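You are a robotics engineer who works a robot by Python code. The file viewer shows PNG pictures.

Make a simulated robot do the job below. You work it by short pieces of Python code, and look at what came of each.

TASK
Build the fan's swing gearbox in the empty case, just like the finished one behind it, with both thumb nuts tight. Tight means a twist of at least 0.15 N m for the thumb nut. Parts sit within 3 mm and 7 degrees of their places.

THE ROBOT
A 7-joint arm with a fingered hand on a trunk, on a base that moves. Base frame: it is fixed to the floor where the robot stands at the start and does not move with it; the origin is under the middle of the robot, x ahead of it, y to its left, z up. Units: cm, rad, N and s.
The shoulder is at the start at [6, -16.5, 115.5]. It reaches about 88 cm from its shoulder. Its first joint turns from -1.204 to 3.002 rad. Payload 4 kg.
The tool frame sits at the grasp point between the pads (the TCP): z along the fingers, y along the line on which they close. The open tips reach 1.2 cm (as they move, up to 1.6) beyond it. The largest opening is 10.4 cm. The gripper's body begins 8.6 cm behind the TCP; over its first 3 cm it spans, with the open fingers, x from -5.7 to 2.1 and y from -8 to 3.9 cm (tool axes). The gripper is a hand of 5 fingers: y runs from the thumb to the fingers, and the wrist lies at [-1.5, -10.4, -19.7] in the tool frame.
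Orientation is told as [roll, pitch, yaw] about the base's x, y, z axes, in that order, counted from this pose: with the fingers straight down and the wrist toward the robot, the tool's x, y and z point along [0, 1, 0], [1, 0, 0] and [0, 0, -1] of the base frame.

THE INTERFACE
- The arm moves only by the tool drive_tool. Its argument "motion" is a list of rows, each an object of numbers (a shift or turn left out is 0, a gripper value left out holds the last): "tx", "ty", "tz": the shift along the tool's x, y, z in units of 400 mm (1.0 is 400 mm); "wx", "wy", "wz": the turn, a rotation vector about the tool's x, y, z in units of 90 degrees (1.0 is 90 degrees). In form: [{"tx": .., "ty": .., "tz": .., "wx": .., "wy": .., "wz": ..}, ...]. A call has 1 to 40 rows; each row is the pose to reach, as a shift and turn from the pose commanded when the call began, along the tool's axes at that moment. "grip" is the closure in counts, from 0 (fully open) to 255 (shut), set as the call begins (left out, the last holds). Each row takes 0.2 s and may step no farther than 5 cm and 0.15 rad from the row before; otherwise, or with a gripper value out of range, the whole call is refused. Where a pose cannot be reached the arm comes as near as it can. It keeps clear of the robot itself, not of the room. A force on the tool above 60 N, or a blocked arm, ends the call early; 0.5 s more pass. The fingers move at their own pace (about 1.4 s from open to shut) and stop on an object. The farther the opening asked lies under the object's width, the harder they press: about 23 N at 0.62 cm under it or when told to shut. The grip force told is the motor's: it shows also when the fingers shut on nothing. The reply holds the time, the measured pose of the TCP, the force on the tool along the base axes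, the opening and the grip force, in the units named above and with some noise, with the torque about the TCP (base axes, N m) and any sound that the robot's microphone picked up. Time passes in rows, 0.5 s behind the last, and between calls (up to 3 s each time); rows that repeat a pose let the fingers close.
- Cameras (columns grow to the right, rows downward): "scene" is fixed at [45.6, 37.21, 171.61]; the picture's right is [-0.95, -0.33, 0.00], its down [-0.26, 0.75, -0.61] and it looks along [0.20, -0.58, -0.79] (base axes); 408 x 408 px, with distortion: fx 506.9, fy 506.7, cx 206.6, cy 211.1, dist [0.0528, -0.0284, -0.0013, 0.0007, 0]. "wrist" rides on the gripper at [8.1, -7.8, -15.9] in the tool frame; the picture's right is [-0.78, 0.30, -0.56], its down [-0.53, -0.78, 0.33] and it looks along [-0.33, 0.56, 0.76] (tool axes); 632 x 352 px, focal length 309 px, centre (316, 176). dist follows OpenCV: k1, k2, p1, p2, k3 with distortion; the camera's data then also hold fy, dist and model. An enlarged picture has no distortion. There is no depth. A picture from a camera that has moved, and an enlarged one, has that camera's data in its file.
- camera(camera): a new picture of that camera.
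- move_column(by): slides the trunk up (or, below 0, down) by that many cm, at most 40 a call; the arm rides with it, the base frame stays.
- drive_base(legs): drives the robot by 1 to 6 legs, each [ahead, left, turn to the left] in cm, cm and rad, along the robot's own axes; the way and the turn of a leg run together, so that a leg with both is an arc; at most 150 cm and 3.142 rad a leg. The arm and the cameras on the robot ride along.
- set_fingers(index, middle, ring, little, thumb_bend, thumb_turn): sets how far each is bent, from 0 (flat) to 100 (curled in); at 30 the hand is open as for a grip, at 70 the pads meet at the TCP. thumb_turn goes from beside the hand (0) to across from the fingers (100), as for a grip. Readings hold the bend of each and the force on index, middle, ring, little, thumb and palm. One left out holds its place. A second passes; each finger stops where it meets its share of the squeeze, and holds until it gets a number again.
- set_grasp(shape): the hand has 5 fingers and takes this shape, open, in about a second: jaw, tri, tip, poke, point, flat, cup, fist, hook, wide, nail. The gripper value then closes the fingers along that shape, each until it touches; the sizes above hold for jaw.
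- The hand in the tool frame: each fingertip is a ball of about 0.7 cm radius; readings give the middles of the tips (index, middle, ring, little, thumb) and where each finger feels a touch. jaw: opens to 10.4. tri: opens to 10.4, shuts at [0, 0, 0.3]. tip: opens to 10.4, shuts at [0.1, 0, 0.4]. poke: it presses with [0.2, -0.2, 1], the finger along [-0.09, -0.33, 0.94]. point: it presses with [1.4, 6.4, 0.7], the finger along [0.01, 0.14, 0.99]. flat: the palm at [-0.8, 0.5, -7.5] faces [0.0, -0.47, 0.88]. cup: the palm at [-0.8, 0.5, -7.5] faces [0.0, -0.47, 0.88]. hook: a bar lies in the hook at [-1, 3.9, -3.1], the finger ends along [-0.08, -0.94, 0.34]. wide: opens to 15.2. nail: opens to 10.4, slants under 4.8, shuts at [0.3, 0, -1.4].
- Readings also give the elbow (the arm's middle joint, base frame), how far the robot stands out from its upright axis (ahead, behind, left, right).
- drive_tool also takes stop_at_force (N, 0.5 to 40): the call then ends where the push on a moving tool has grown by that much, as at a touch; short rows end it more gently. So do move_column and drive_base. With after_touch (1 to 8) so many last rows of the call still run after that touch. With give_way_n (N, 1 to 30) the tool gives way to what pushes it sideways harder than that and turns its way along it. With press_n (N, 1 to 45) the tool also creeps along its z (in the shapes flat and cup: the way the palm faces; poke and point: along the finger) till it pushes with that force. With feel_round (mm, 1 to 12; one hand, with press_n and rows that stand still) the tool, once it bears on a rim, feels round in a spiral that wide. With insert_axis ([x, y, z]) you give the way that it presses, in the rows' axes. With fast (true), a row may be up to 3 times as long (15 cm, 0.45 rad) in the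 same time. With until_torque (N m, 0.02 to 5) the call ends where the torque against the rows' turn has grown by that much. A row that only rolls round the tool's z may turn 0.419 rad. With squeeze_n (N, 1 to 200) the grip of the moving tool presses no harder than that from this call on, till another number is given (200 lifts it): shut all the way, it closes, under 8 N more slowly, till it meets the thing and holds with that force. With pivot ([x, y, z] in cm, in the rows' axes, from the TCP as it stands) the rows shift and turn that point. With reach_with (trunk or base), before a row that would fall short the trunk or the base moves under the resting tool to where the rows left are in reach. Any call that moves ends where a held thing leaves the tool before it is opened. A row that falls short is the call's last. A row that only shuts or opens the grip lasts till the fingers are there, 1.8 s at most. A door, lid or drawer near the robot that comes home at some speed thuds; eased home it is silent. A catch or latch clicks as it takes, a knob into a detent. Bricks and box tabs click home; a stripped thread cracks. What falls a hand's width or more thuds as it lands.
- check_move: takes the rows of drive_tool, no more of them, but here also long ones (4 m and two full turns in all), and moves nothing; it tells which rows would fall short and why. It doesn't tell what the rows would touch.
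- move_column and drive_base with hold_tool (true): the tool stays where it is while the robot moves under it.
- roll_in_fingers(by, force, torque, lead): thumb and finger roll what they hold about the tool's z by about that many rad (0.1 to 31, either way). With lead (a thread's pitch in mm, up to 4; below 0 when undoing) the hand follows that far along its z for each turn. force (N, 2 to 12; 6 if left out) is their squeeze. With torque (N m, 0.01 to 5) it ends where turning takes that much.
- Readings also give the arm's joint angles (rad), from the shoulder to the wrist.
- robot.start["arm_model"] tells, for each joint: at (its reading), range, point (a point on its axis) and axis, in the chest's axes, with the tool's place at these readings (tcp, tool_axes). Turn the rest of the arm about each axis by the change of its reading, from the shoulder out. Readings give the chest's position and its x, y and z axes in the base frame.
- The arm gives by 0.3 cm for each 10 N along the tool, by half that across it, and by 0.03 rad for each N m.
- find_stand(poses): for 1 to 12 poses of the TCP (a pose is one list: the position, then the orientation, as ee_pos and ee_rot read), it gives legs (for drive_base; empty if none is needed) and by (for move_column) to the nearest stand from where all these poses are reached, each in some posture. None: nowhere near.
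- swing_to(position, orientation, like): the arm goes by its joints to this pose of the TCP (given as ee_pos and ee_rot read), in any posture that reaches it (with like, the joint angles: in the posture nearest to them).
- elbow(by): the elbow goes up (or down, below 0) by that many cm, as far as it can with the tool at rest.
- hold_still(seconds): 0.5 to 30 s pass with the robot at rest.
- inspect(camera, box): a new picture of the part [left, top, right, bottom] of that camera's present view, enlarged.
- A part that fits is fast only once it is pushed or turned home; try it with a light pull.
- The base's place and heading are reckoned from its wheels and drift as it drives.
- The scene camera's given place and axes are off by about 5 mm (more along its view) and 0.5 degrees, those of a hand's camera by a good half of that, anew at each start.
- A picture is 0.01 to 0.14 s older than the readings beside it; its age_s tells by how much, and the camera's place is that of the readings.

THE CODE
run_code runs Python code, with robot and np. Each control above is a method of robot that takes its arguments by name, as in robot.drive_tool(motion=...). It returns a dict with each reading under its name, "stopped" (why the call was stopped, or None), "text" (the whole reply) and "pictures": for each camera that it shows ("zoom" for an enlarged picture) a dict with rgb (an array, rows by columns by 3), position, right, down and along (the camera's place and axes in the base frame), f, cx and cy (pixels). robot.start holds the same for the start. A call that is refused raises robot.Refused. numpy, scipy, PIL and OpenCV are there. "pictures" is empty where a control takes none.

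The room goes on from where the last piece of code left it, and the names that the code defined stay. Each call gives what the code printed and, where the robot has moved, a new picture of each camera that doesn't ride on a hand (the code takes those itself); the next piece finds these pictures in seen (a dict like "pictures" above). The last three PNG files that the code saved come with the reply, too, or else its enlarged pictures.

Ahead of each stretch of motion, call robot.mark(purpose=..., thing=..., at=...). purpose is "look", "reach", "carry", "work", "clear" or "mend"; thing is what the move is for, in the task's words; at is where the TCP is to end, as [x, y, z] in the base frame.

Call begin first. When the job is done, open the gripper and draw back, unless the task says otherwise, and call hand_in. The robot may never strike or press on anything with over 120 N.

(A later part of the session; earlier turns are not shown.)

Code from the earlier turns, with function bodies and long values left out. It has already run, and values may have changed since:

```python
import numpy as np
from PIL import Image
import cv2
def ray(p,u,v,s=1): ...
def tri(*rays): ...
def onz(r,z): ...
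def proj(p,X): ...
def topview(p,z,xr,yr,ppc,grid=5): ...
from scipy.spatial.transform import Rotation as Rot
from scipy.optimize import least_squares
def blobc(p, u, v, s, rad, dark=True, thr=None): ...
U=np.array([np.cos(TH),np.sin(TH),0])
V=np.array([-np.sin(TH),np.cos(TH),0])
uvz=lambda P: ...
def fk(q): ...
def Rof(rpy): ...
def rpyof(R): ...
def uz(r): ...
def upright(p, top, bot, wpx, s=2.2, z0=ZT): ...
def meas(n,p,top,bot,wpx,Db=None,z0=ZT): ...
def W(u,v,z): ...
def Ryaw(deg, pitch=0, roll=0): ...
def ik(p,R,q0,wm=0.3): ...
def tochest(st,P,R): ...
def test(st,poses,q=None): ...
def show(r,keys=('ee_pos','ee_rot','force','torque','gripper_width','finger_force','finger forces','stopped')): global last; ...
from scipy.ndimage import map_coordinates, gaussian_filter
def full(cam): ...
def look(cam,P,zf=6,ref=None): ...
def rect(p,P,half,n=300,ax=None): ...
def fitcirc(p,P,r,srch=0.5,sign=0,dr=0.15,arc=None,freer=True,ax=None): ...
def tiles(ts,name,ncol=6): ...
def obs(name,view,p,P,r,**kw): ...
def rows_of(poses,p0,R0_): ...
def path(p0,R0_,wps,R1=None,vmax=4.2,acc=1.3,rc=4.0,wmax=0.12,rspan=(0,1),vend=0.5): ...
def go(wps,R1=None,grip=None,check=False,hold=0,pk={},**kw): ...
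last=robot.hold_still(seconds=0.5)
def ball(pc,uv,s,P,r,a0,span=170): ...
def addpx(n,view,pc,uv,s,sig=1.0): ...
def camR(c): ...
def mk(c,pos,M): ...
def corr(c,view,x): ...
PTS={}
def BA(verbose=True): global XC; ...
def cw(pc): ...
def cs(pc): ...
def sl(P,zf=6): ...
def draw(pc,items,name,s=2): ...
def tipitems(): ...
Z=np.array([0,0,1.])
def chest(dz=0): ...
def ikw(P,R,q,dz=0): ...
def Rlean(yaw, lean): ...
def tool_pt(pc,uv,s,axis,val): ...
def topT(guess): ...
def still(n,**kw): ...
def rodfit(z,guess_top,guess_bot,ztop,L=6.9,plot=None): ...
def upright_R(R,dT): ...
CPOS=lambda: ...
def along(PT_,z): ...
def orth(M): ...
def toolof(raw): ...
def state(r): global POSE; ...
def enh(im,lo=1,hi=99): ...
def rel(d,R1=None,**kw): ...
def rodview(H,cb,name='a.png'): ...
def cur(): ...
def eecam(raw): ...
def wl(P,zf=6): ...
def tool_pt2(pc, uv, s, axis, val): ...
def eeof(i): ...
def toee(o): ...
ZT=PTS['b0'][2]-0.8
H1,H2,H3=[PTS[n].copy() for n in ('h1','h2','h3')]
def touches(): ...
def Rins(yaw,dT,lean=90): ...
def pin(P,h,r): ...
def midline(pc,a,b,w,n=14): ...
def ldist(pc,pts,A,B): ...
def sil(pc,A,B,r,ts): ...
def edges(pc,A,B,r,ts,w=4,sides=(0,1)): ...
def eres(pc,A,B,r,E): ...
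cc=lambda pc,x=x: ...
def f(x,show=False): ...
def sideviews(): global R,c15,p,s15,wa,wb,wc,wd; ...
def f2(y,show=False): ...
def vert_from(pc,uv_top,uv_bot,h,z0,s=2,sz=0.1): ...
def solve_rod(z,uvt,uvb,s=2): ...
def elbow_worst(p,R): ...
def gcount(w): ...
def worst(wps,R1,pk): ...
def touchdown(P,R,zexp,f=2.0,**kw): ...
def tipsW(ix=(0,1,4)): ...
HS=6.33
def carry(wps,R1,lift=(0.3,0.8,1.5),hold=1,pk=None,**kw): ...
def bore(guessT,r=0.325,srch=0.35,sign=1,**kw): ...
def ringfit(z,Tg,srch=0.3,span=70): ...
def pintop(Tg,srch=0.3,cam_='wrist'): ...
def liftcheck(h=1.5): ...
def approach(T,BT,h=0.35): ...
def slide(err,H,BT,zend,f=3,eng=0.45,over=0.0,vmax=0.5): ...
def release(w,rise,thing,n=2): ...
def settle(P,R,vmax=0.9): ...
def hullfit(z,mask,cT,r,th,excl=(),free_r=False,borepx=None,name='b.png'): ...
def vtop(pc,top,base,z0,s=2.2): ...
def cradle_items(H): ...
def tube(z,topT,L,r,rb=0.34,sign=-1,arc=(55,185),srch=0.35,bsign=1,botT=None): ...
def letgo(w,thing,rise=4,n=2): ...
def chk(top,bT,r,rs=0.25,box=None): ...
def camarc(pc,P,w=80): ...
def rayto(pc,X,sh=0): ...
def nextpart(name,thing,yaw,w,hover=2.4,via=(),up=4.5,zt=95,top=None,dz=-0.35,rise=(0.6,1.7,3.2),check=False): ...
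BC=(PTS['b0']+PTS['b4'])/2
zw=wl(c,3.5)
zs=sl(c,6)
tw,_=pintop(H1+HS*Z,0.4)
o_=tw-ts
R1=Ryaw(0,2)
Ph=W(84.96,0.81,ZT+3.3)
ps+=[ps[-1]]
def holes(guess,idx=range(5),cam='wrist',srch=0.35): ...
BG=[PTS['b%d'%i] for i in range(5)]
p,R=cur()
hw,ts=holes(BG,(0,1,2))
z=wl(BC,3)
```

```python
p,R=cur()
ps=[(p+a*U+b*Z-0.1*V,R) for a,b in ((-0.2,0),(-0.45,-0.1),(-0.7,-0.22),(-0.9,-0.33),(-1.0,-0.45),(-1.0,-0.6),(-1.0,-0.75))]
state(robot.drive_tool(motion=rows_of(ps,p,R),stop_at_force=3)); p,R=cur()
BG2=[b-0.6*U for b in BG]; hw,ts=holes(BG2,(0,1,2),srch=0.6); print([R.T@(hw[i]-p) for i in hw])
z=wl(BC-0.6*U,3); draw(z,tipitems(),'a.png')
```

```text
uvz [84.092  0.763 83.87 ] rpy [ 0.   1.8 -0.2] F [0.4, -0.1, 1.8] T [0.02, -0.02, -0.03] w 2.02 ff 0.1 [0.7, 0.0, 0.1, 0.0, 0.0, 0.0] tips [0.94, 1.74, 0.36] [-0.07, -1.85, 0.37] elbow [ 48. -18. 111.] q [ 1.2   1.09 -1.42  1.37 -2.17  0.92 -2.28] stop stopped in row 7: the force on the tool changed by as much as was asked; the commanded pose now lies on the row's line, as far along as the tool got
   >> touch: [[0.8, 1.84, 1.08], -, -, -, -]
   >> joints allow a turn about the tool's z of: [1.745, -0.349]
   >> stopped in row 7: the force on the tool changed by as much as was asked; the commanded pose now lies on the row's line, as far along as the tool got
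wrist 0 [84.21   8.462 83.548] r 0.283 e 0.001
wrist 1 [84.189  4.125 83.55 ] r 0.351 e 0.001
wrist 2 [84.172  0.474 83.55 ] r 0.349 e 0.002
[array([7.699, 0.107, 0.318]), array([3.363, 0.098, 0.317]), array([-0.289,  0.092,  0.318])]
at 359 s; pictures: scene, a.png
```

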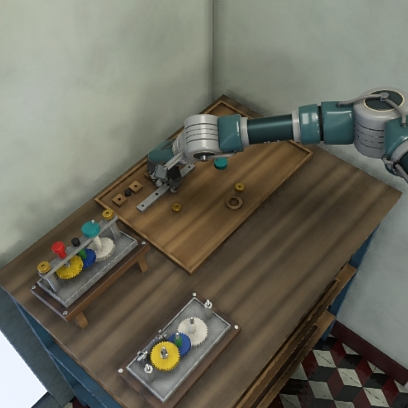

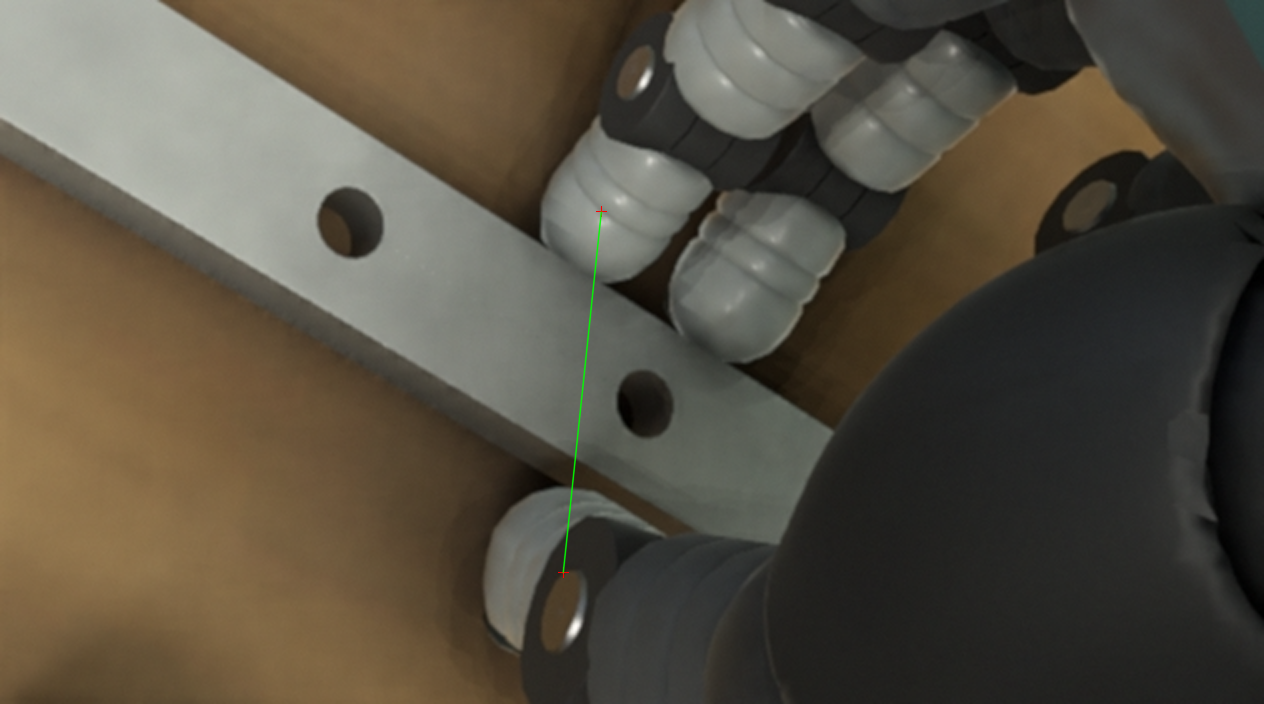

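```python
still(6,grip=255,squeeze_n=9,press_n=3.5)
robot.mark(purpose='carry',thing='bridge',at=list(H2-0.45*V+5.6*Z))
p,R=cur(); state(robot.drive_tool(motion=rows_of([(p+k*Z,R) for k in (0.15,0.35,0.6,0.8,0.8,0.8)],p,R)))
p,R=cur(); print(last['fingertips'])
def bguess(p,R,x0=-0.35,y=-0.1,zt=0.4): return [p+R@np.array([x0+d,y,zt]) for d in (8.1,3.7,0,-3.3,-7.2)]
BG2=bguess(p,R); hw,ts=holes(BG2,(0,1,2),srch=0.5); print([R.T@(hw[i]-p) for i in hw])
z=wl(p+2*V,2); draw(z,tipitems(),'a.png'); z2=sl(p,5); draw(z2,[('c',b,0.33) for b in BG2],'b.png')
```

```text
uvz [84.075  0.778 83.88 ] rpy [-0.1  2.1 -0.3] F [-0.8, -0.6, 3.5] T [0.04, -0.02, -0.02] w 1.18 ff 8.7 [5.3, 3.5, 0.0, 0.1, 8.7, 0.0] tips [0.87, 1.35, 0.42] [-0.08, -1.37, 0.33] elbow [ 48. -18. 111.] q [ 1.2   1.09 -1.42  1.36 -2.17  0.92 -2.28] stop None
   >> mean force: [-0.72, -0.17, 4.44]
   >> touch: [[0.74, 1.08, 0.62], [-0.86, 0.86, 0.53], -, -, [-0.11, -0.9, 0.5]]
   >> joints allow a turn about the tool's z of: [1.745, -0.349]
uvz [84.029  0.759 84.66 ] rpy [-0.1  2.2 -0.3] F [0.0, 0.9, -0.4] T [-0.03, 0.0, -0.02] w 0.94 ff 9.1 [2.6, 2.9, 0.0, 0.0, 6.8, 0.1] tips [0.76, 1.01, 0.25] [-0.08, -1.02, 0.21] elbow [ 48. -18. 111.] q [ 1.21  1.09 -1.41  1.38 -2.16  0.93 -2.28] stop None
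   >> mean force: [-0.02, -0.26, -0.82]
   >> touch: [[0.8, 0.55, 0.54], [-0.9, 0.65, 0.51], -, -, [-0.45, -0.98, 1.0]]
   >> joints allow a turn about the tool's z of: [1.745, -0.349]
[[0.76, 1.01, 0.25], [-0.89, 1.09, 0.27], [-2.6, -0.34, -6.57], [-3.74, -0.44, -7.09], [-0.08, -1.02, 0.21]]
wrist 0 [84.284  9.018 84.249] r 0.244 e 0.011
wrist 1 [83.406  4.103 84.258] r 0.351 e 0.011
wrist 2 [83.541  0.377 84.265] r 0.340 e 0.010
[array([8.26 , 0.224, 0.386]), array([ 3.341, -0.625,  0.421]), array([-0.384, -0.469,  0.414])]
at 363 s; pictures: scene, a.png, b.png
```

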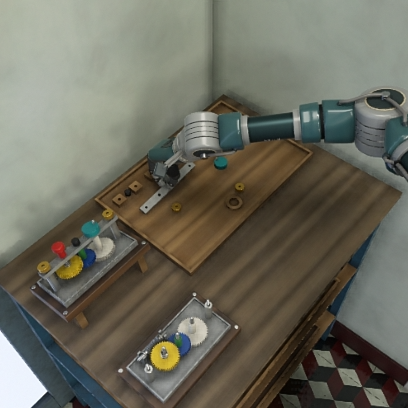

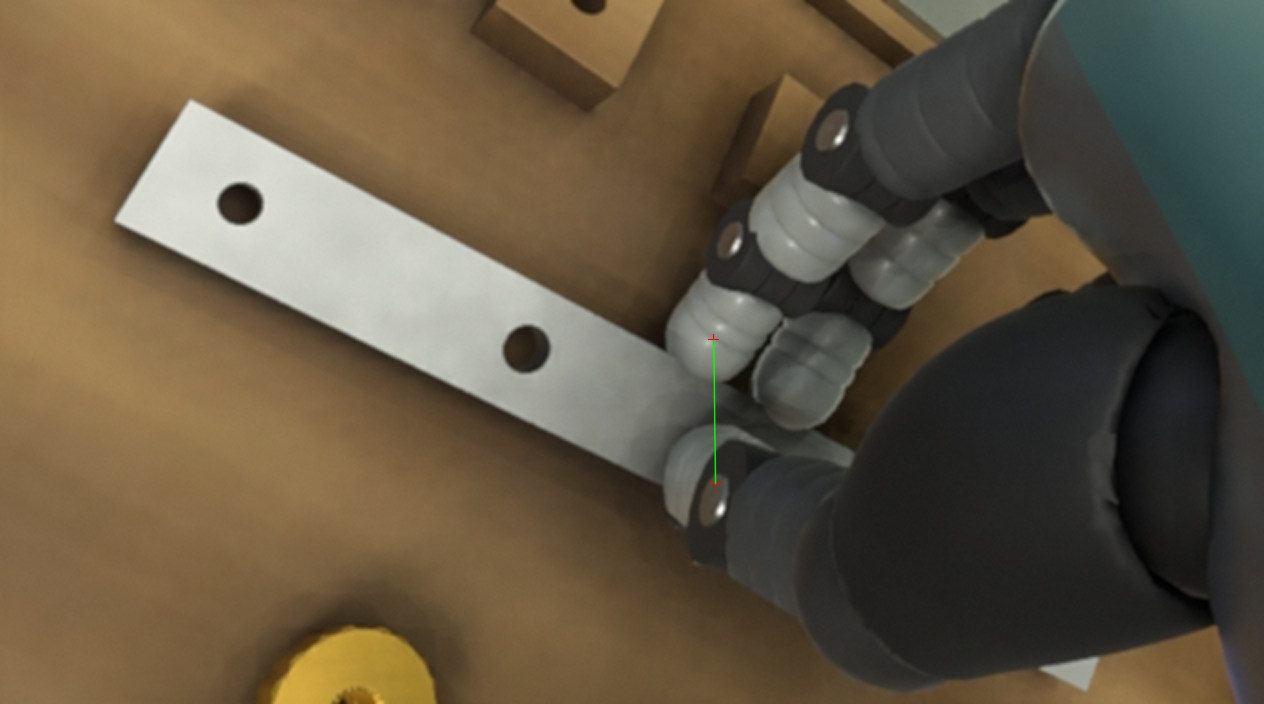

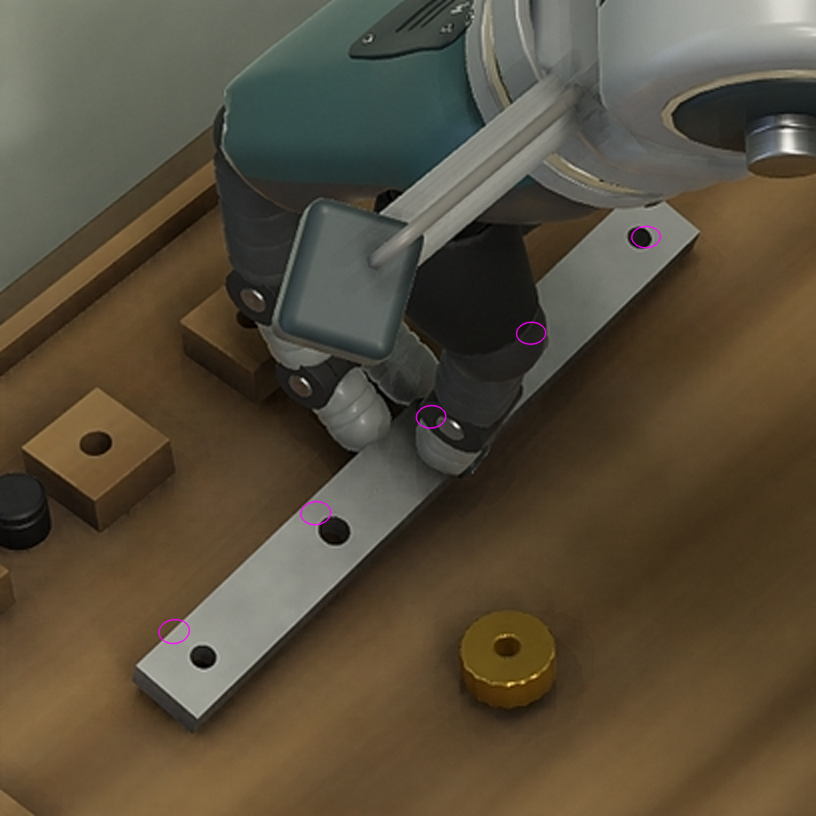

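```python
p,R=cur(); robot.mark(purpose='mend',thing='bridge',at=list(p-1.2*U-0.6*Z))
ps=[(p+a*U+b*Z,R) for a,b in ((-0.3,0),(-0.8,-0.05),(-1.15,-0.2),(-1.2,-0.4),(-1.2,-0.55))]
state(robot.drive_tool(motion=rows_of(ps,p,R),stop_at_force=4))
p,R=cur(); state(robot.drive_tool(motion=rows_of([(p,R)]*2+[(p+k*Z,Ryaw(0,2-k*0.6)) for k in (0.4,1.3,2.4,3.1,3.3)],p,R),grip=gcount(2.6)))
state(robot.set_grasp(shape='nail')); print(last['fingertips'],last['bend'])
z2=sl(BC-2*U,4.5); draw(z2,[],'b.png'); z=wl(BC-2*U+2*V,1.6); draw(z,[],'a.png')
```

```text
uvz [82.926  0.776 84.44 ] rpy [-0.2  2.1 -0.2] F [-0.8, -0.1, 1.2] T [-0.03, 0.0, 0.05] w 0.79 ff 9.0 [2.5, 4.8, 0.0, 0.0, 7.7, 0.0] tips [0.86, 1.13, 0.34] [-0.01, -1.02, 0.16] elbow [ 48. -19. 112.] q [ 1.2   1.12 -1.42  1.43 -2.18  0.94 -2.24] stop stopped in row 5: the force on the tool changed by as much as was asked; the commanded pose now lies on the row's line, as far along as the tool got
   >> touch: [[0.83, 0.47, 0.41], [-0.9, 0.6, 0.44], -, -, [-0.51, -1.02, 1.0]]
   >> joints allow a turn about the tool's z of: [1.92, -0.349]
   >> stopped in row 5: the force on the tool changed by as much as was asked; the commanded pose now lies on the row's line, as far along as the tool got
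uvz [82.896  0.851 87.74 ] rpy [ 0.1  0.4 -0.2] F [-0.4, 0.4, -0.4] T [0.02, 0.02, 0.01] w 2.85 ff 0.0 [0.0, 0.0, 0.0, 0.0, 0.1, 0.1] tips [0.87, 2.03, 0.45] [-0.08, -2.06, 0.19] elbow [ 47. -20. 112.] q [ 1.23  1.16 -1.39  1.49 -2.19  0.98 -2.24] stop None
   >> joints allow a turn about the tool's z of: [2.094, -0.349]
uvz [82.896  0.797 87.75 ] rpy [ 0.1  0.4 -0.2] F [-0.8, -0.2, -0.4] T [0.0, 0.0, -0.01] w 9.26 ff 0.1 [0.1, 0.0, 0.0, 0.0, 0.0, 0.1] tips [0.12, 5.72, 0.29] [0.02, -5.86, 0.21] elbow [ 47. -20. 113.] q [ 1.23  1.16 -1.39  1.49 -2.19  0.98 -2.24] stop None
[[0.12, 5.72, 0.29], [-0.89, -0.33, -4.36], [-2.54, -0.78, -5.53], [-3.67, -0.76, -6.16], [0.02, -5.86, 0.21]] [32.0, 91.0, 95.0, 96.0, 34.0, 98.0]
at 369 s; pictures: scene, b.png, a.png
```

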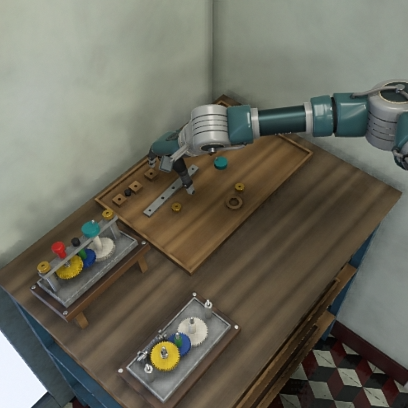

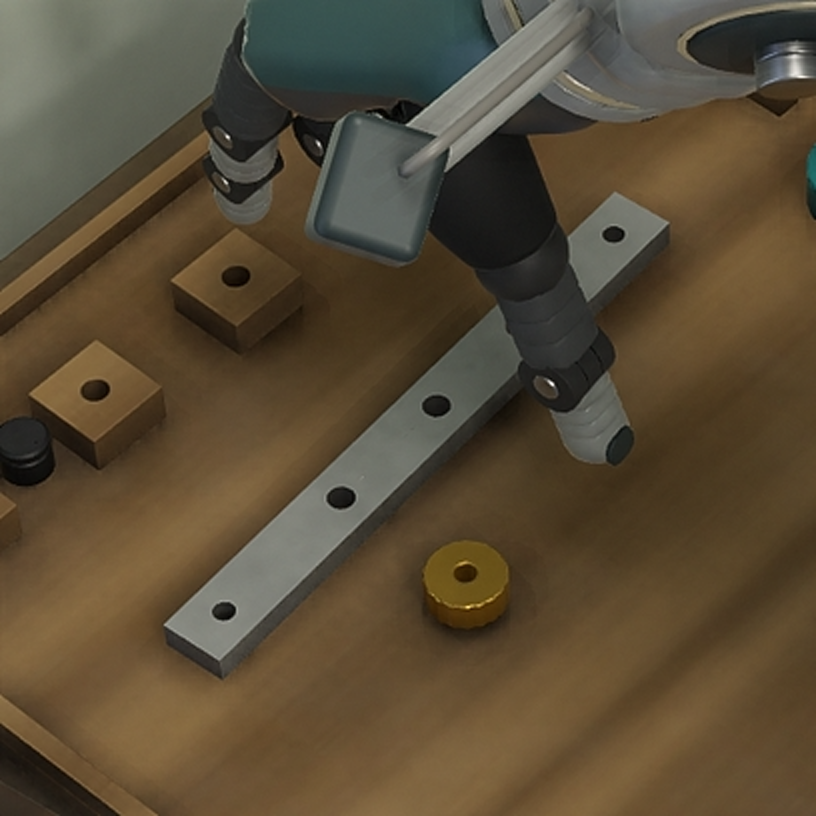

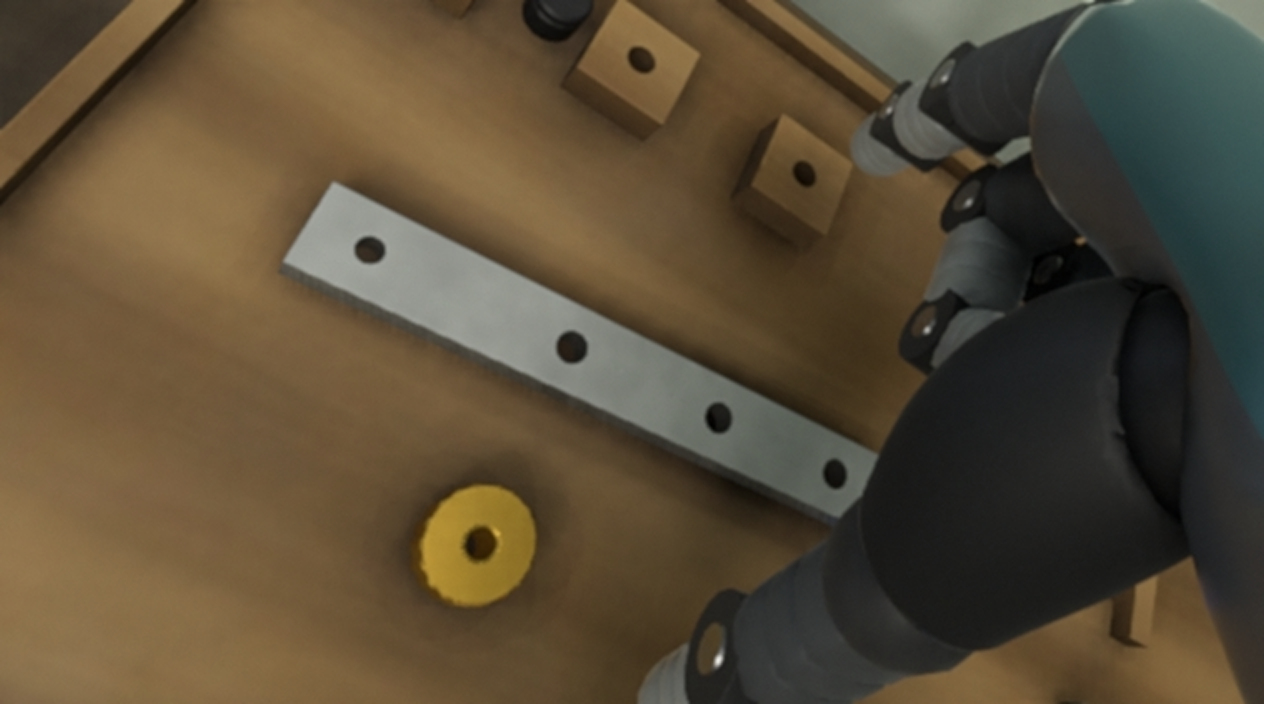

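```python
DD=np.array([7.65,3.25,-0.45,-3.75,-7.65])
def bfit(h):
    i=sorted(h); A=np.stack([np.ones(len(i)),DD[i]],1); X=np.linalg.lstsq(A,np.array([h[k] for k in i]),rcond=None)[0]; return X[0],X[1]
g=[onz(ray(z2,a,b,2),83.55) for a,b in ((223,610),(341,497),(436,405),(613,234))]; c_,d_=bfit(dict(zip((0,1,2,4),g))); BG2=[c_+d*d_ for d in DD]
hs,t1=holes(BG2,(0,1,2,4),'scene'); hw,t2=holes(BG2,(0,1,2,3)); tiles(t1+t2,'t.png',4)
for h in (hs,hw): c_,d_=bfit(h); print(uvz(c_),np.linalg.norm(d_),np.degrees(np.arctan2(-d_@U,d_@V)))
byaw=np.degrees(np.arctan2(-d_@U,d_@V)); R=Ryaw(byaw); P=np.r_[c_[:2],ZT+2.4]-R@np.array([0.15,-0.05,0])
robot.mark(purpose='mend',thing='bridge',at=list(np.r_[P[:2],ZT+0.3]))
p,R0_=cur(); ps=[(p+(P-p)*k,R) for k in (0.02,0.06,0.15,0.35,0.6,0.85,1,1)]
state(robot.drive_tool(motion=rows_of(ps,p,R0_),grip=gcount(3.3))); print(last['fingertips'],last['bend'])
p,R=cur(); z=wl(p,2.5); draw(z,tipitems(),'a.png'); z2=sl(p,6); draw(z2,[],'b.png')
```

```text
scene 0 [82.191  8.371 83.55 ] r 0.284 e 0.002
scene 1 [82.472  3.989 83.55 ] r 0.355 e 0.002
scene 2 [82.709  0.297 83.55 ] r 0.354 e 0.001
scene 4 [83.167 -6.878 83.55 ] r 0.285 e 0.002
wrist 0 [82.302  8.396 83.55 ] r 0.286 e 0.001
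wrist 1 [82.586  4.01  83.55 ] r 0.355 e 0.001
wrist 2 [82.825  0.319 83.55 ] r 0.354 e 0.002
wrist 3 [83.036 -2.972 83.55 ] r 0.353 e 0.002
[82.68   0.747 83.55 ] 0.9988233770959438 3.663173257632538
[82.795  0.768 83.55 ] 0.9993143050945846 3.6953763609663453
uvz [82.944  0.676 85.11 ] rpy [-0.1 -0.4  3.7] F [0.5, 0.6, 0.2] T [-0.06, 0.0, -0.01] w 3.34 ff 0.1 [0.0, 0.0, 0.0, 0.0, 0.0, 0.0] tips [0.19, 2.44, -1.38] [0.26, -2.39, -1.48] elbow [ 47. -19. 112.] q [ 1.18  1.15 -1.4   1.46 -2.19  0.88 -2.29] stop None
   >> joints allow a turn about the tool's z of: [2.094, -0.349]
[[0.19, 2.44, -1.38], [-0.8, -0.47, -4.67], [-2.54, -0.78, -5.53], [-3.53, -0.77, -6.24], [0.26, -2.39, -1.48]] [69.0, 93.0, 95.0, 96.0, 50.0, 100.0]
at 377 s; pictures: scene, t.png, a.png, b.png
```

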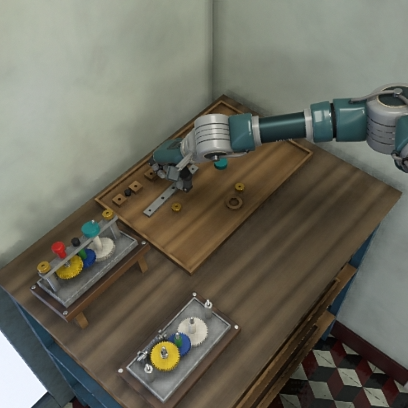

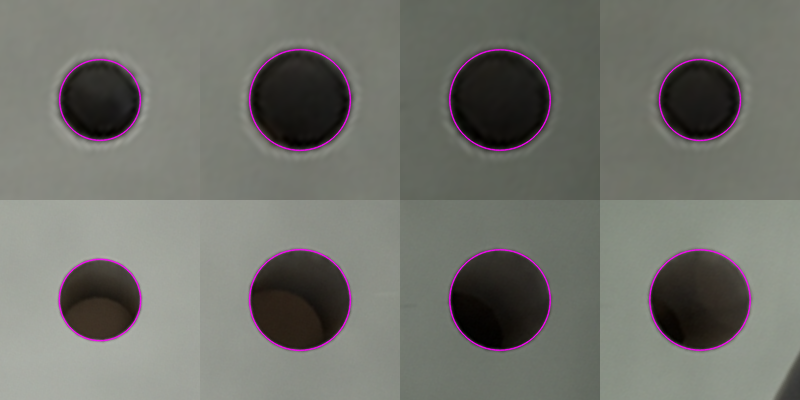

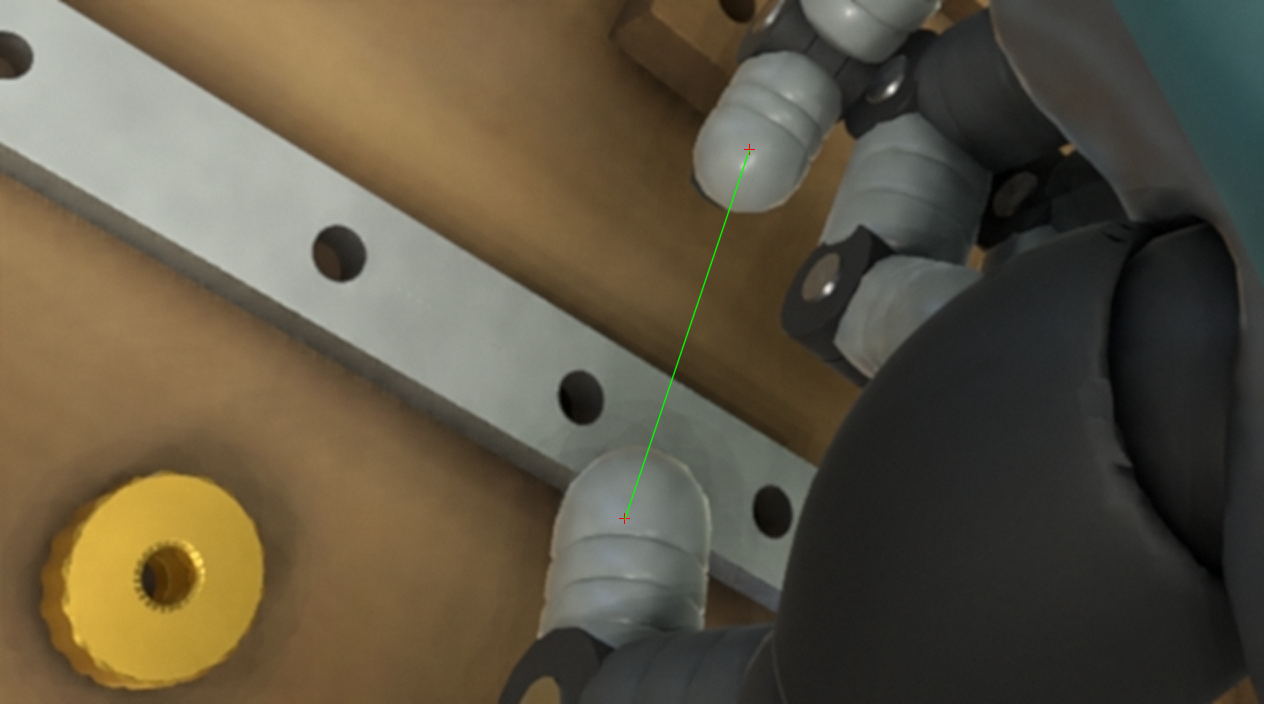

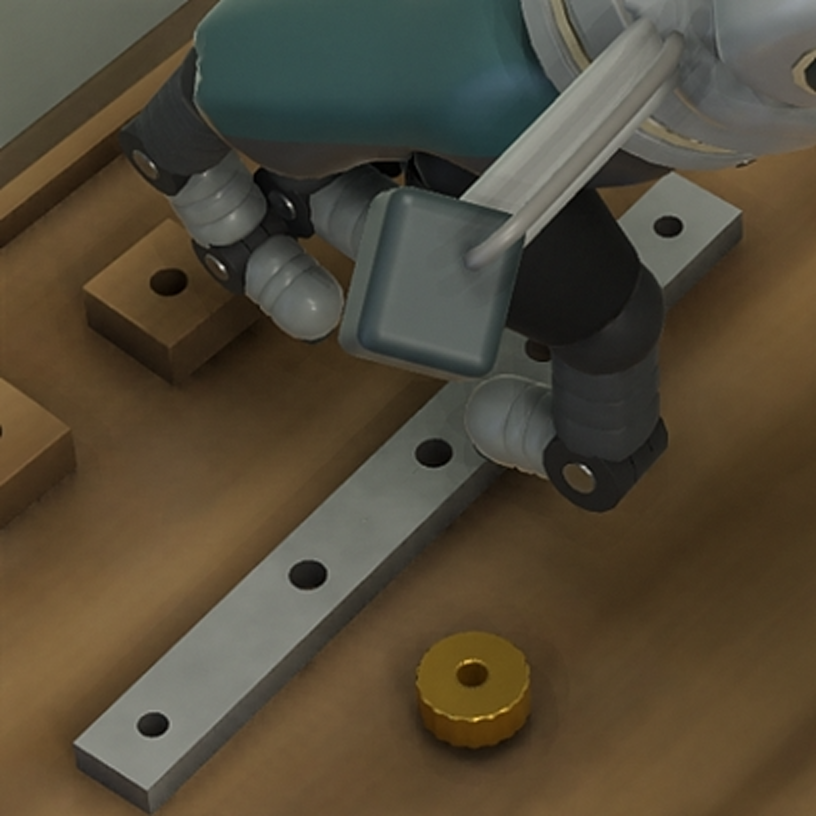

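```python
hw,t2=holes(BG2,(0,1,2,3)); c_,d_=bfit(hw); p,R=cur(); print('centre in tool',R.T@(c_-p))
R=Ryaw(byaw); P=c_-R@np.array([0.24,0.0,0]); touchdown(P,R,ZT-0.55,f=2.5)
p,R=cur(); hw,t2=holes(BG2,(0,1,2)); c_,d_=bfit(hw); print('centre in tool',R.T@(c_-p),np.linalg.norm(d_),R.T@d_); z=wl(c_,2.5); draw(z,tipitems(),'a.png'); print(last['fingertips'])
```

```text
wrist 0 [82.278  8.46  83.55 ] r 0.286 e 0.001
wrist 1 [82.555  4.084 83.55 ] r 0.354 e 0.001
wrist 2 [82.79  0.4  83.55] r 0.354 e 0.002
wrist 3 [82.998 -2.887 83.55 ] r 0.353 e 0.001
centre in tool [ 0.185 -0.182  1.558]
uvz [82.67   0.579 82.22 ] rpy [ 0.3 -0.1  3.8] F [-0.1, 0.8, 1.2] T [-0.02, -0.02, 0.02] w 3.28 ff 0.0 [1.4, 0.0, 0.0, 0.1, 0.0, 0.0] tips [0.22, 2.28, -1.34] [0.26, -2.39, -1.48] elbow [ 47. -19. 111.] q [ 1.13  1.13 -1.42  1.43 -2.22  0.82 -2.27] stop stopped in row 10: the force on the tool changed by as much as was asked; the commanded pose now lies on the row's line, as far along as the tool got
   >> touch: [[0.55, 1.91, -0.6], -, -, -, -]
   >> joints allow a turn about the tool's z of: [2.094, -0.349]
   >> stopped in row 10: the force on the tool changed by as much as was asked; the commanded pose now lies on the row's line, as far along as the tool got
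wrist 0 [82.259  8.393 83.55 ] r 0.287 e 0.001
wrist 1 [82.549  3.992 83.55 ] r 0.357 e 0.001
wrist 2 [82.793  0.284 83.55 ] r 0.356 e 0.002
centre in tool [ 0.157  0.104 -1.329] 1.0032683074889526 [1.003 0.001 0.005]
[[0.22, 2.28, -1.34], [-0.8, -0.47, -4.67], [-2.54, -0.78, -5.53], [-3.53, -0.77, -6.24], [0.26, -2.39, -1.48]]
at 380 s; pictures: scene, a.png
```

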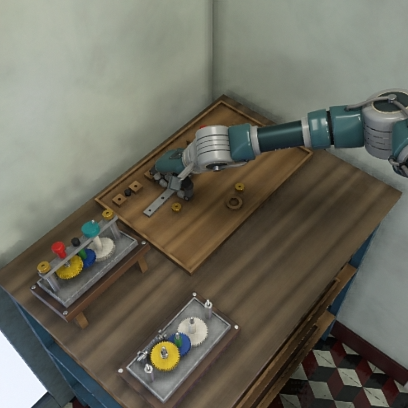

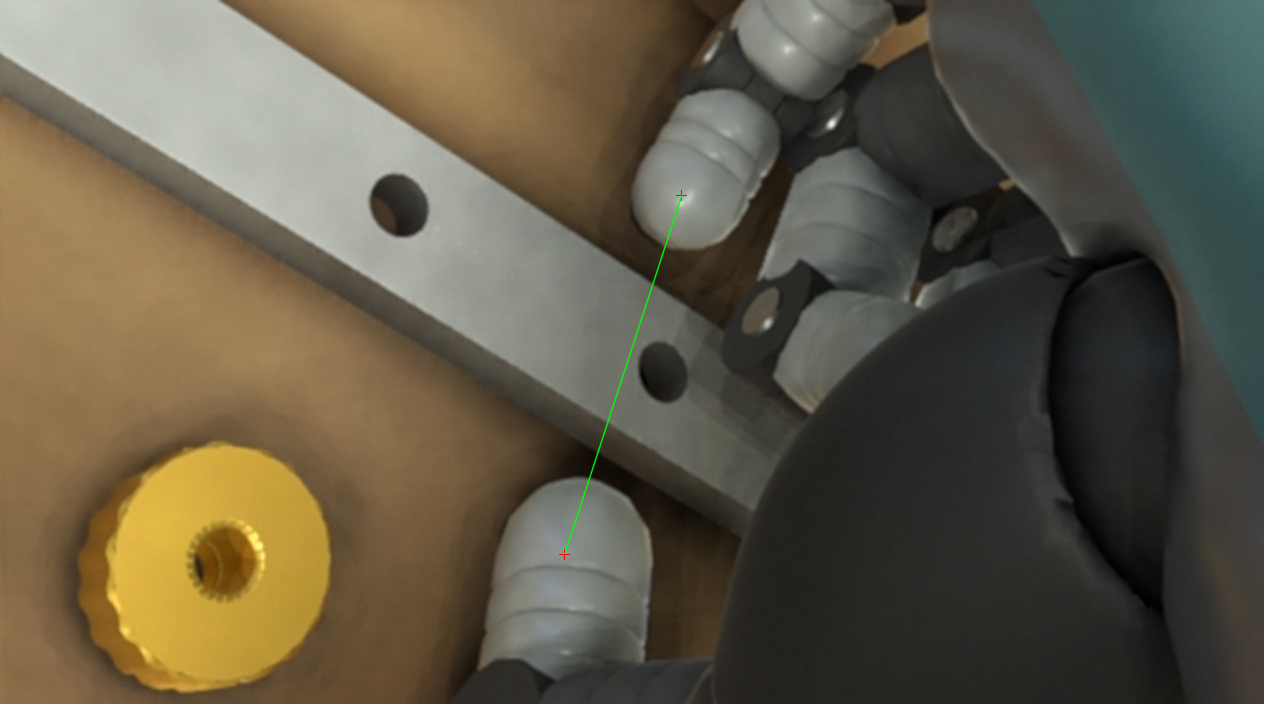

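```python
p,R=cur(); a=p+0.08*R[:,1]-0.05*R[:,0]
state(robot.drive_tool(motion=rows_of([(a,R)]*6,p,R),grip=255,squeeze_n=6,press_n=3)); print(last['fingertips'])
p,R=cur(); z=wl(c_,2.5); draw(z,tipitems(),'b.png')
```

```text
uvz [82.693  0.631 82.19 ] rpy [ 0.3 -0.1  3.8] F [-1.3, -0.1, 2.4] T [-0.01, -0.03, 0.01] w 1.32 ff 6.2 [8.3, 0.0, 0.0, 0.0, 7.9, 0.0] tips [0.29, 1.37, -1.44] [0.37, -1.61, -1.52] elbow [ 47. -19. 111.] q [ 1.13  1.13 -1.42  1.42 -2.22  0.81 -2.27] stop None
   >> mean force: [-1.26, 0.32, 3.32]
   >> touch: [[0.02, 0.91, -1.08], -, -, -, [0.18, -0.95, -1.33]]
   >> joints allow a turn about the tool's z of: [2.094, -0.349]
[[0.29, 1.37, -1.44], [-0.79, -0.19, -5.81], [-2.52, -0.52, -6.41], [-3.69, -0.58, -6.97], [0.37, -1.61, -1.52]]
at 382 s; pictures: scene, b.png
```

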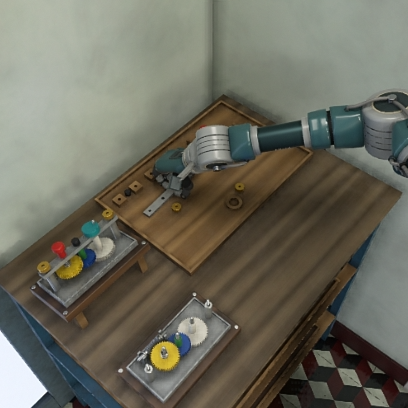

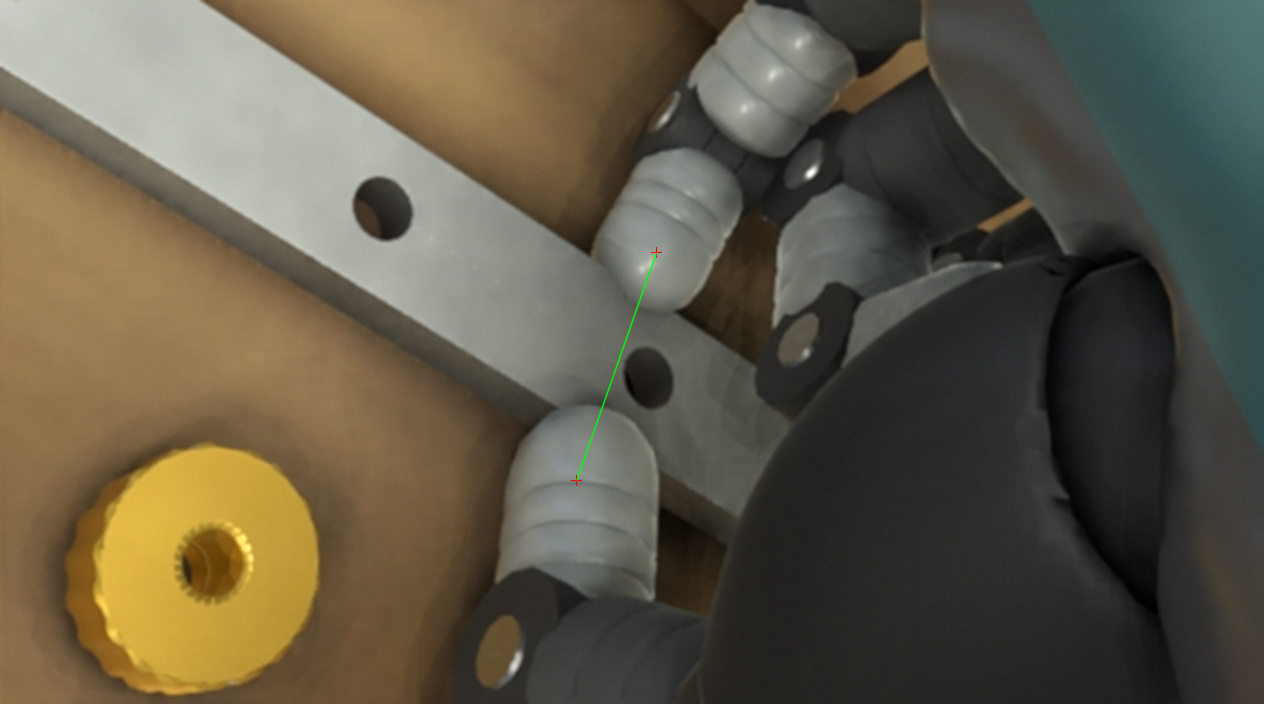

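```python
p,R=cur(); robot.mark(purpose='carry',thing='bridge',at=list(H2-0.45*V+3.9*Z))
state(robot.drive_tool(motion=rows_of([(p+k*Z,R) for k in (0.3,0.7,1.1,1.1,1.1)],p,R)))
p,R=cur(); print(last['fingertips'])
z=wl(p+2*V+1.4*Z,2); draw(z,tipitems(),'a.png'); z2=sl(p+1*Z,4.5); draw(z2,[],'b.png')
```

```text
uvz [82.888  0.6   83.   ] rpy [0.3 0.  3.8] F [-0.1, -0.3, -1.1] T [0.01, -0.04, 0.0] w 1.28 ff 6.5 [6.1, 0.0, 0.1, 0.0, 6.2, 0.0] tips [0.3, 1.32, -1.3] [0.37, -1.61, -1.52] elbow [ 47. -19. 111.] q [ 1.15  1.14 -1.41  1.44 -2.21  0.84 -2.28] stop None
   >> mean force: [-0.14, 0.11, -0.31]
   >> touch: [[0.09, 0.85, -1.05], -, -, -, [0.26, -0.95, -1.23]]
   >> joints allow a turn about the tool's z of: [2.094, -0.349]
[[0.3, 1.32, -1.3], [-0.79, -0.19, -5.81], [-2.51, -0.33, -6.55], [-3.71, -0.51, -7.07], [0.37, -1.61, -1.52]]
at 384 s; pictures: scene, a.png, b.png
```

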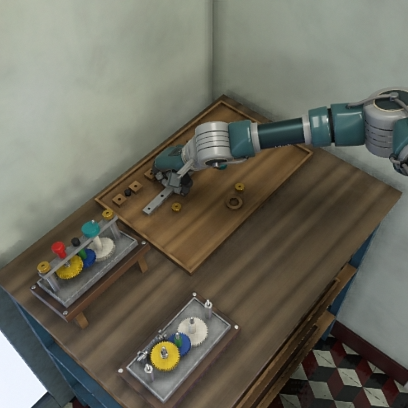

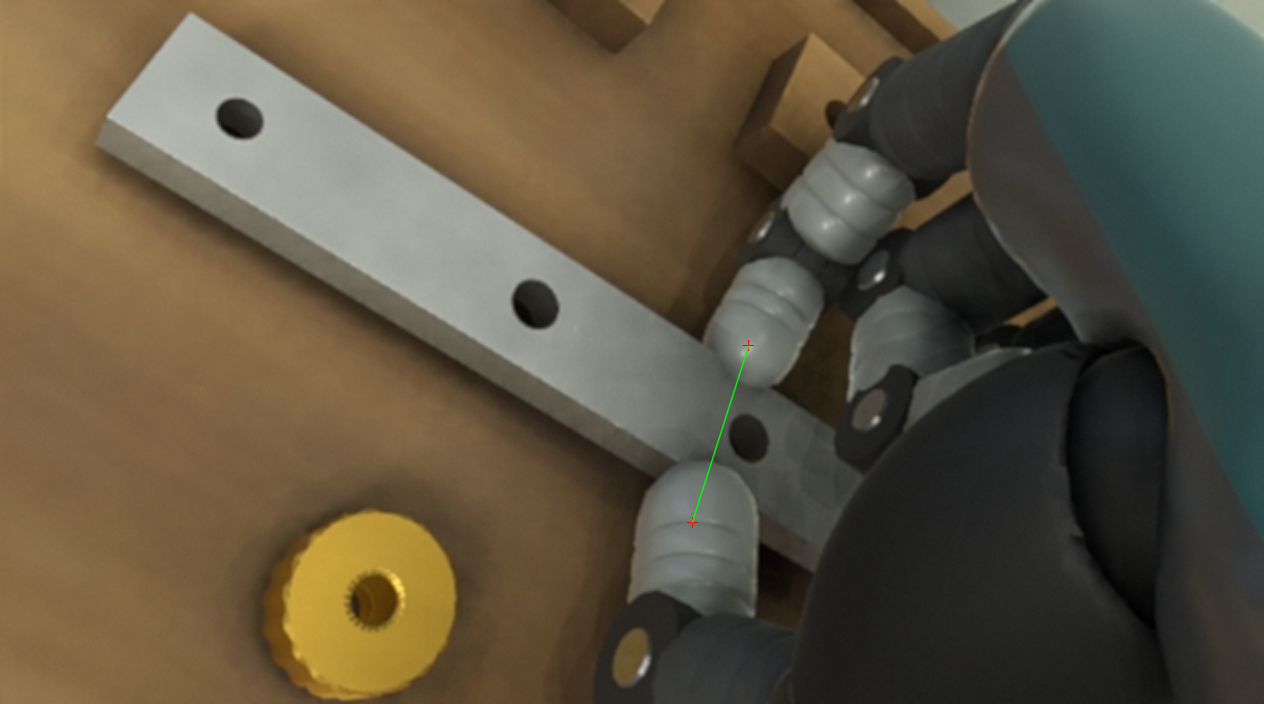

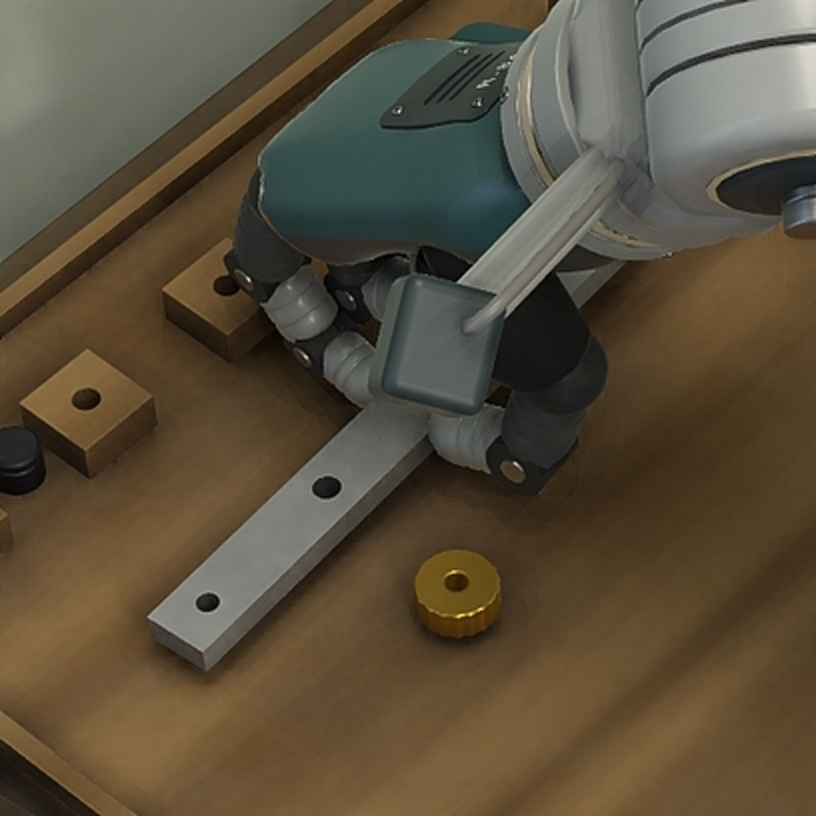

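```python
def bmodel(dmin,dmax,hs,front=True,endp=True,endm=False,lower=None):
    # bridge frame: x along the bar (to hole 0), y across, z down from the top face
    P=[];T=[]
    def seg(a,b,n):
        a=np.array(a,float);b=np.array(b,float)
        for t in np.linspace(0.06,0.94,n): P.append(a+(b-a)*t);T.append((b-a)/np.linalg.norm(b-a))
    for lo,hi in zip(np.atleast_1d(dmin),np.atleast_1d(dmax)):
        seg((lo,0.9,0),(hi,0.9,0),25); seg((lo,-0.9,0),(hi,-0.9,0),25)
        if lower is not None: seg((lo,lower*0.9,0.8),(hi,lower*0.9,0.8),25)
    if endp: seg((8.85,-0.9,0),(8.85,0.9,0),10)
    if endm: seg((-8.85,-0.9,0),(-8.85,0.9,0),10)
    for i in hs:
        r=0.285 if i in (0,4) else 0.354
        for t in np.linspace(0,2*np.pi,24,endpoint=False): P.append(np.array([DD[i]+r*np.cos(t),r*np.sin(t),0]));T.append(np.array([-np.sin(t),np.cos(t),0]))
    return np.array(P),np.array(T)
def bpose(x): return x[:3],Rot.from_rotvec(x[3:6]).as_matrix()
def edges(pc,X,Tn,w):
    g=gaussian_filter(pc['rgb'].astype(float),(0.7,0.7,0)); uv=proj(pc,X); t=proj(pc,X+0.01*Tn)-uv; t/=np.linalg.norm(t,axis=1,keepdims=True); n=np.stack([-t[:,1],t[:,0]],1)
    s=np.arange(-w,w+.01,0.25); Q=uv[:,None]+s[None,:,None]*n[:,None]
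    f=lambda Q:np.stack([map_coordinates(g[...,k],[Q[...,1],Q[...,0]],order=1,mode='nearest') for k in range(3)],-1)
    G=np.linalg.norm(f(Q+0.7*n[:,None])-f(Q-0.7*n[:,None]),axis=-1); Gs=G*np.exp(-(s/(1.2*w))**2); k=Gs.argmax(1)
    H_,W_=g.shape[:2]; ok=(k>0)&(k<len(s)-1)&(G.max(1)>4)&(uv[:,0]>3)&(uv[:,0]<W_-3)&(uv[:,1]>3)&(uv[:,1]<H_-3)
    Gw=np.clip(G-0.7*G[np.arange(len(k)),k][:,None],0,None)*(np.abs(np.arange(len(s))[None]-k[:,None])<6)+1e-9
    return uv+((Gw*s).sum(1)/Gw.sum(1))[:,None]*n,n,ok
def bridgefit(x0,views,ws=(5,3,2,2),name='a.png'):
    """views: list of (pic, model, shift)"""
    p,R=cur(); x=np.array(x0,float)
    for w in ws:
        c,Q=bpose(x); obs=[edges(pc,p-sh+(c+M[0]@Q.T)@R.T,M[1]@Q.T@R.T,w) for pc,M,sh in views]
        def f(x):
            c,Q=bpose(x); return np.concatenate([(((proj(pc,p-sh+(c+M[0]@Q.T)@R.T)-o[0])*o[1]).sum(1))[o[2]] for (pc,M,sh),o in zip(views,obs)])
        s=least_squares(f,x,loss='cauchy',f_scale=0.4); x=s.x
    c,Q=bpose(x); ims=[]
    for pc,M,sh in views:
        im=cv2.resize(pc['rgb'],None,fx=2,fy=2,interpolation=cv2.INTER_CUBIC)
        for u,v in (proj(pc,p-sh+(c+M[0]@Q.T)@R.T)+.5)*2-.5: cv2.circle(im,(int(u*16),int(v*16)),16,(255,0,255),-1,cv2.LINE_AA,4)
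        ims.append(im)
    if name: Image.fromarray(ims[0]).save(name)
    print('centre',x[:3],'rot deg',np.degrees(x[3:]),'res %.2f'%np.median(np.abs(s.fun))); return x,ims
# start from hand-read points
def pnp(pts,uvs,pc,x0):
    p,R=cur()
    f=lambda x:((proj(pc,p+(bpose(x)[0]+np.array(pts)@bpose(x)[1].T)@R.T)+.5)*2-.5-np.array(uvs)).ravel()
    s=least_squares(f,x0); print(s.x[:3],np.degrees(s.x[3:]),np.abs(s.fun).max()); return s.x
x=pnp([(7.65,0,0),(3.25,0,0),(-0.45,0,0),(8.85,0.9,0),(8.85,-0.9,0),(8.85,-0.9,0.8)],[(240,118),(535,304),(749,438),(190,13),(107,118),(98,145)],z,np.array([0.2,0,-1.3,0,0,0]))
MW=bmodel(1.8,8.8,(0,1,2),lower=-1)
xb,_=bridgefit(x,[(z,MW,0)])
```

```text
[ 0.292  0.002 -1.356] [-0.378 -2.41   0.918] 1.484551104230306
centre [ 0.297 -0.004 -1.347] rot deg [ 1.056 -1.212  0.444] res 0.12
at 384 s; pictures: a.png
```

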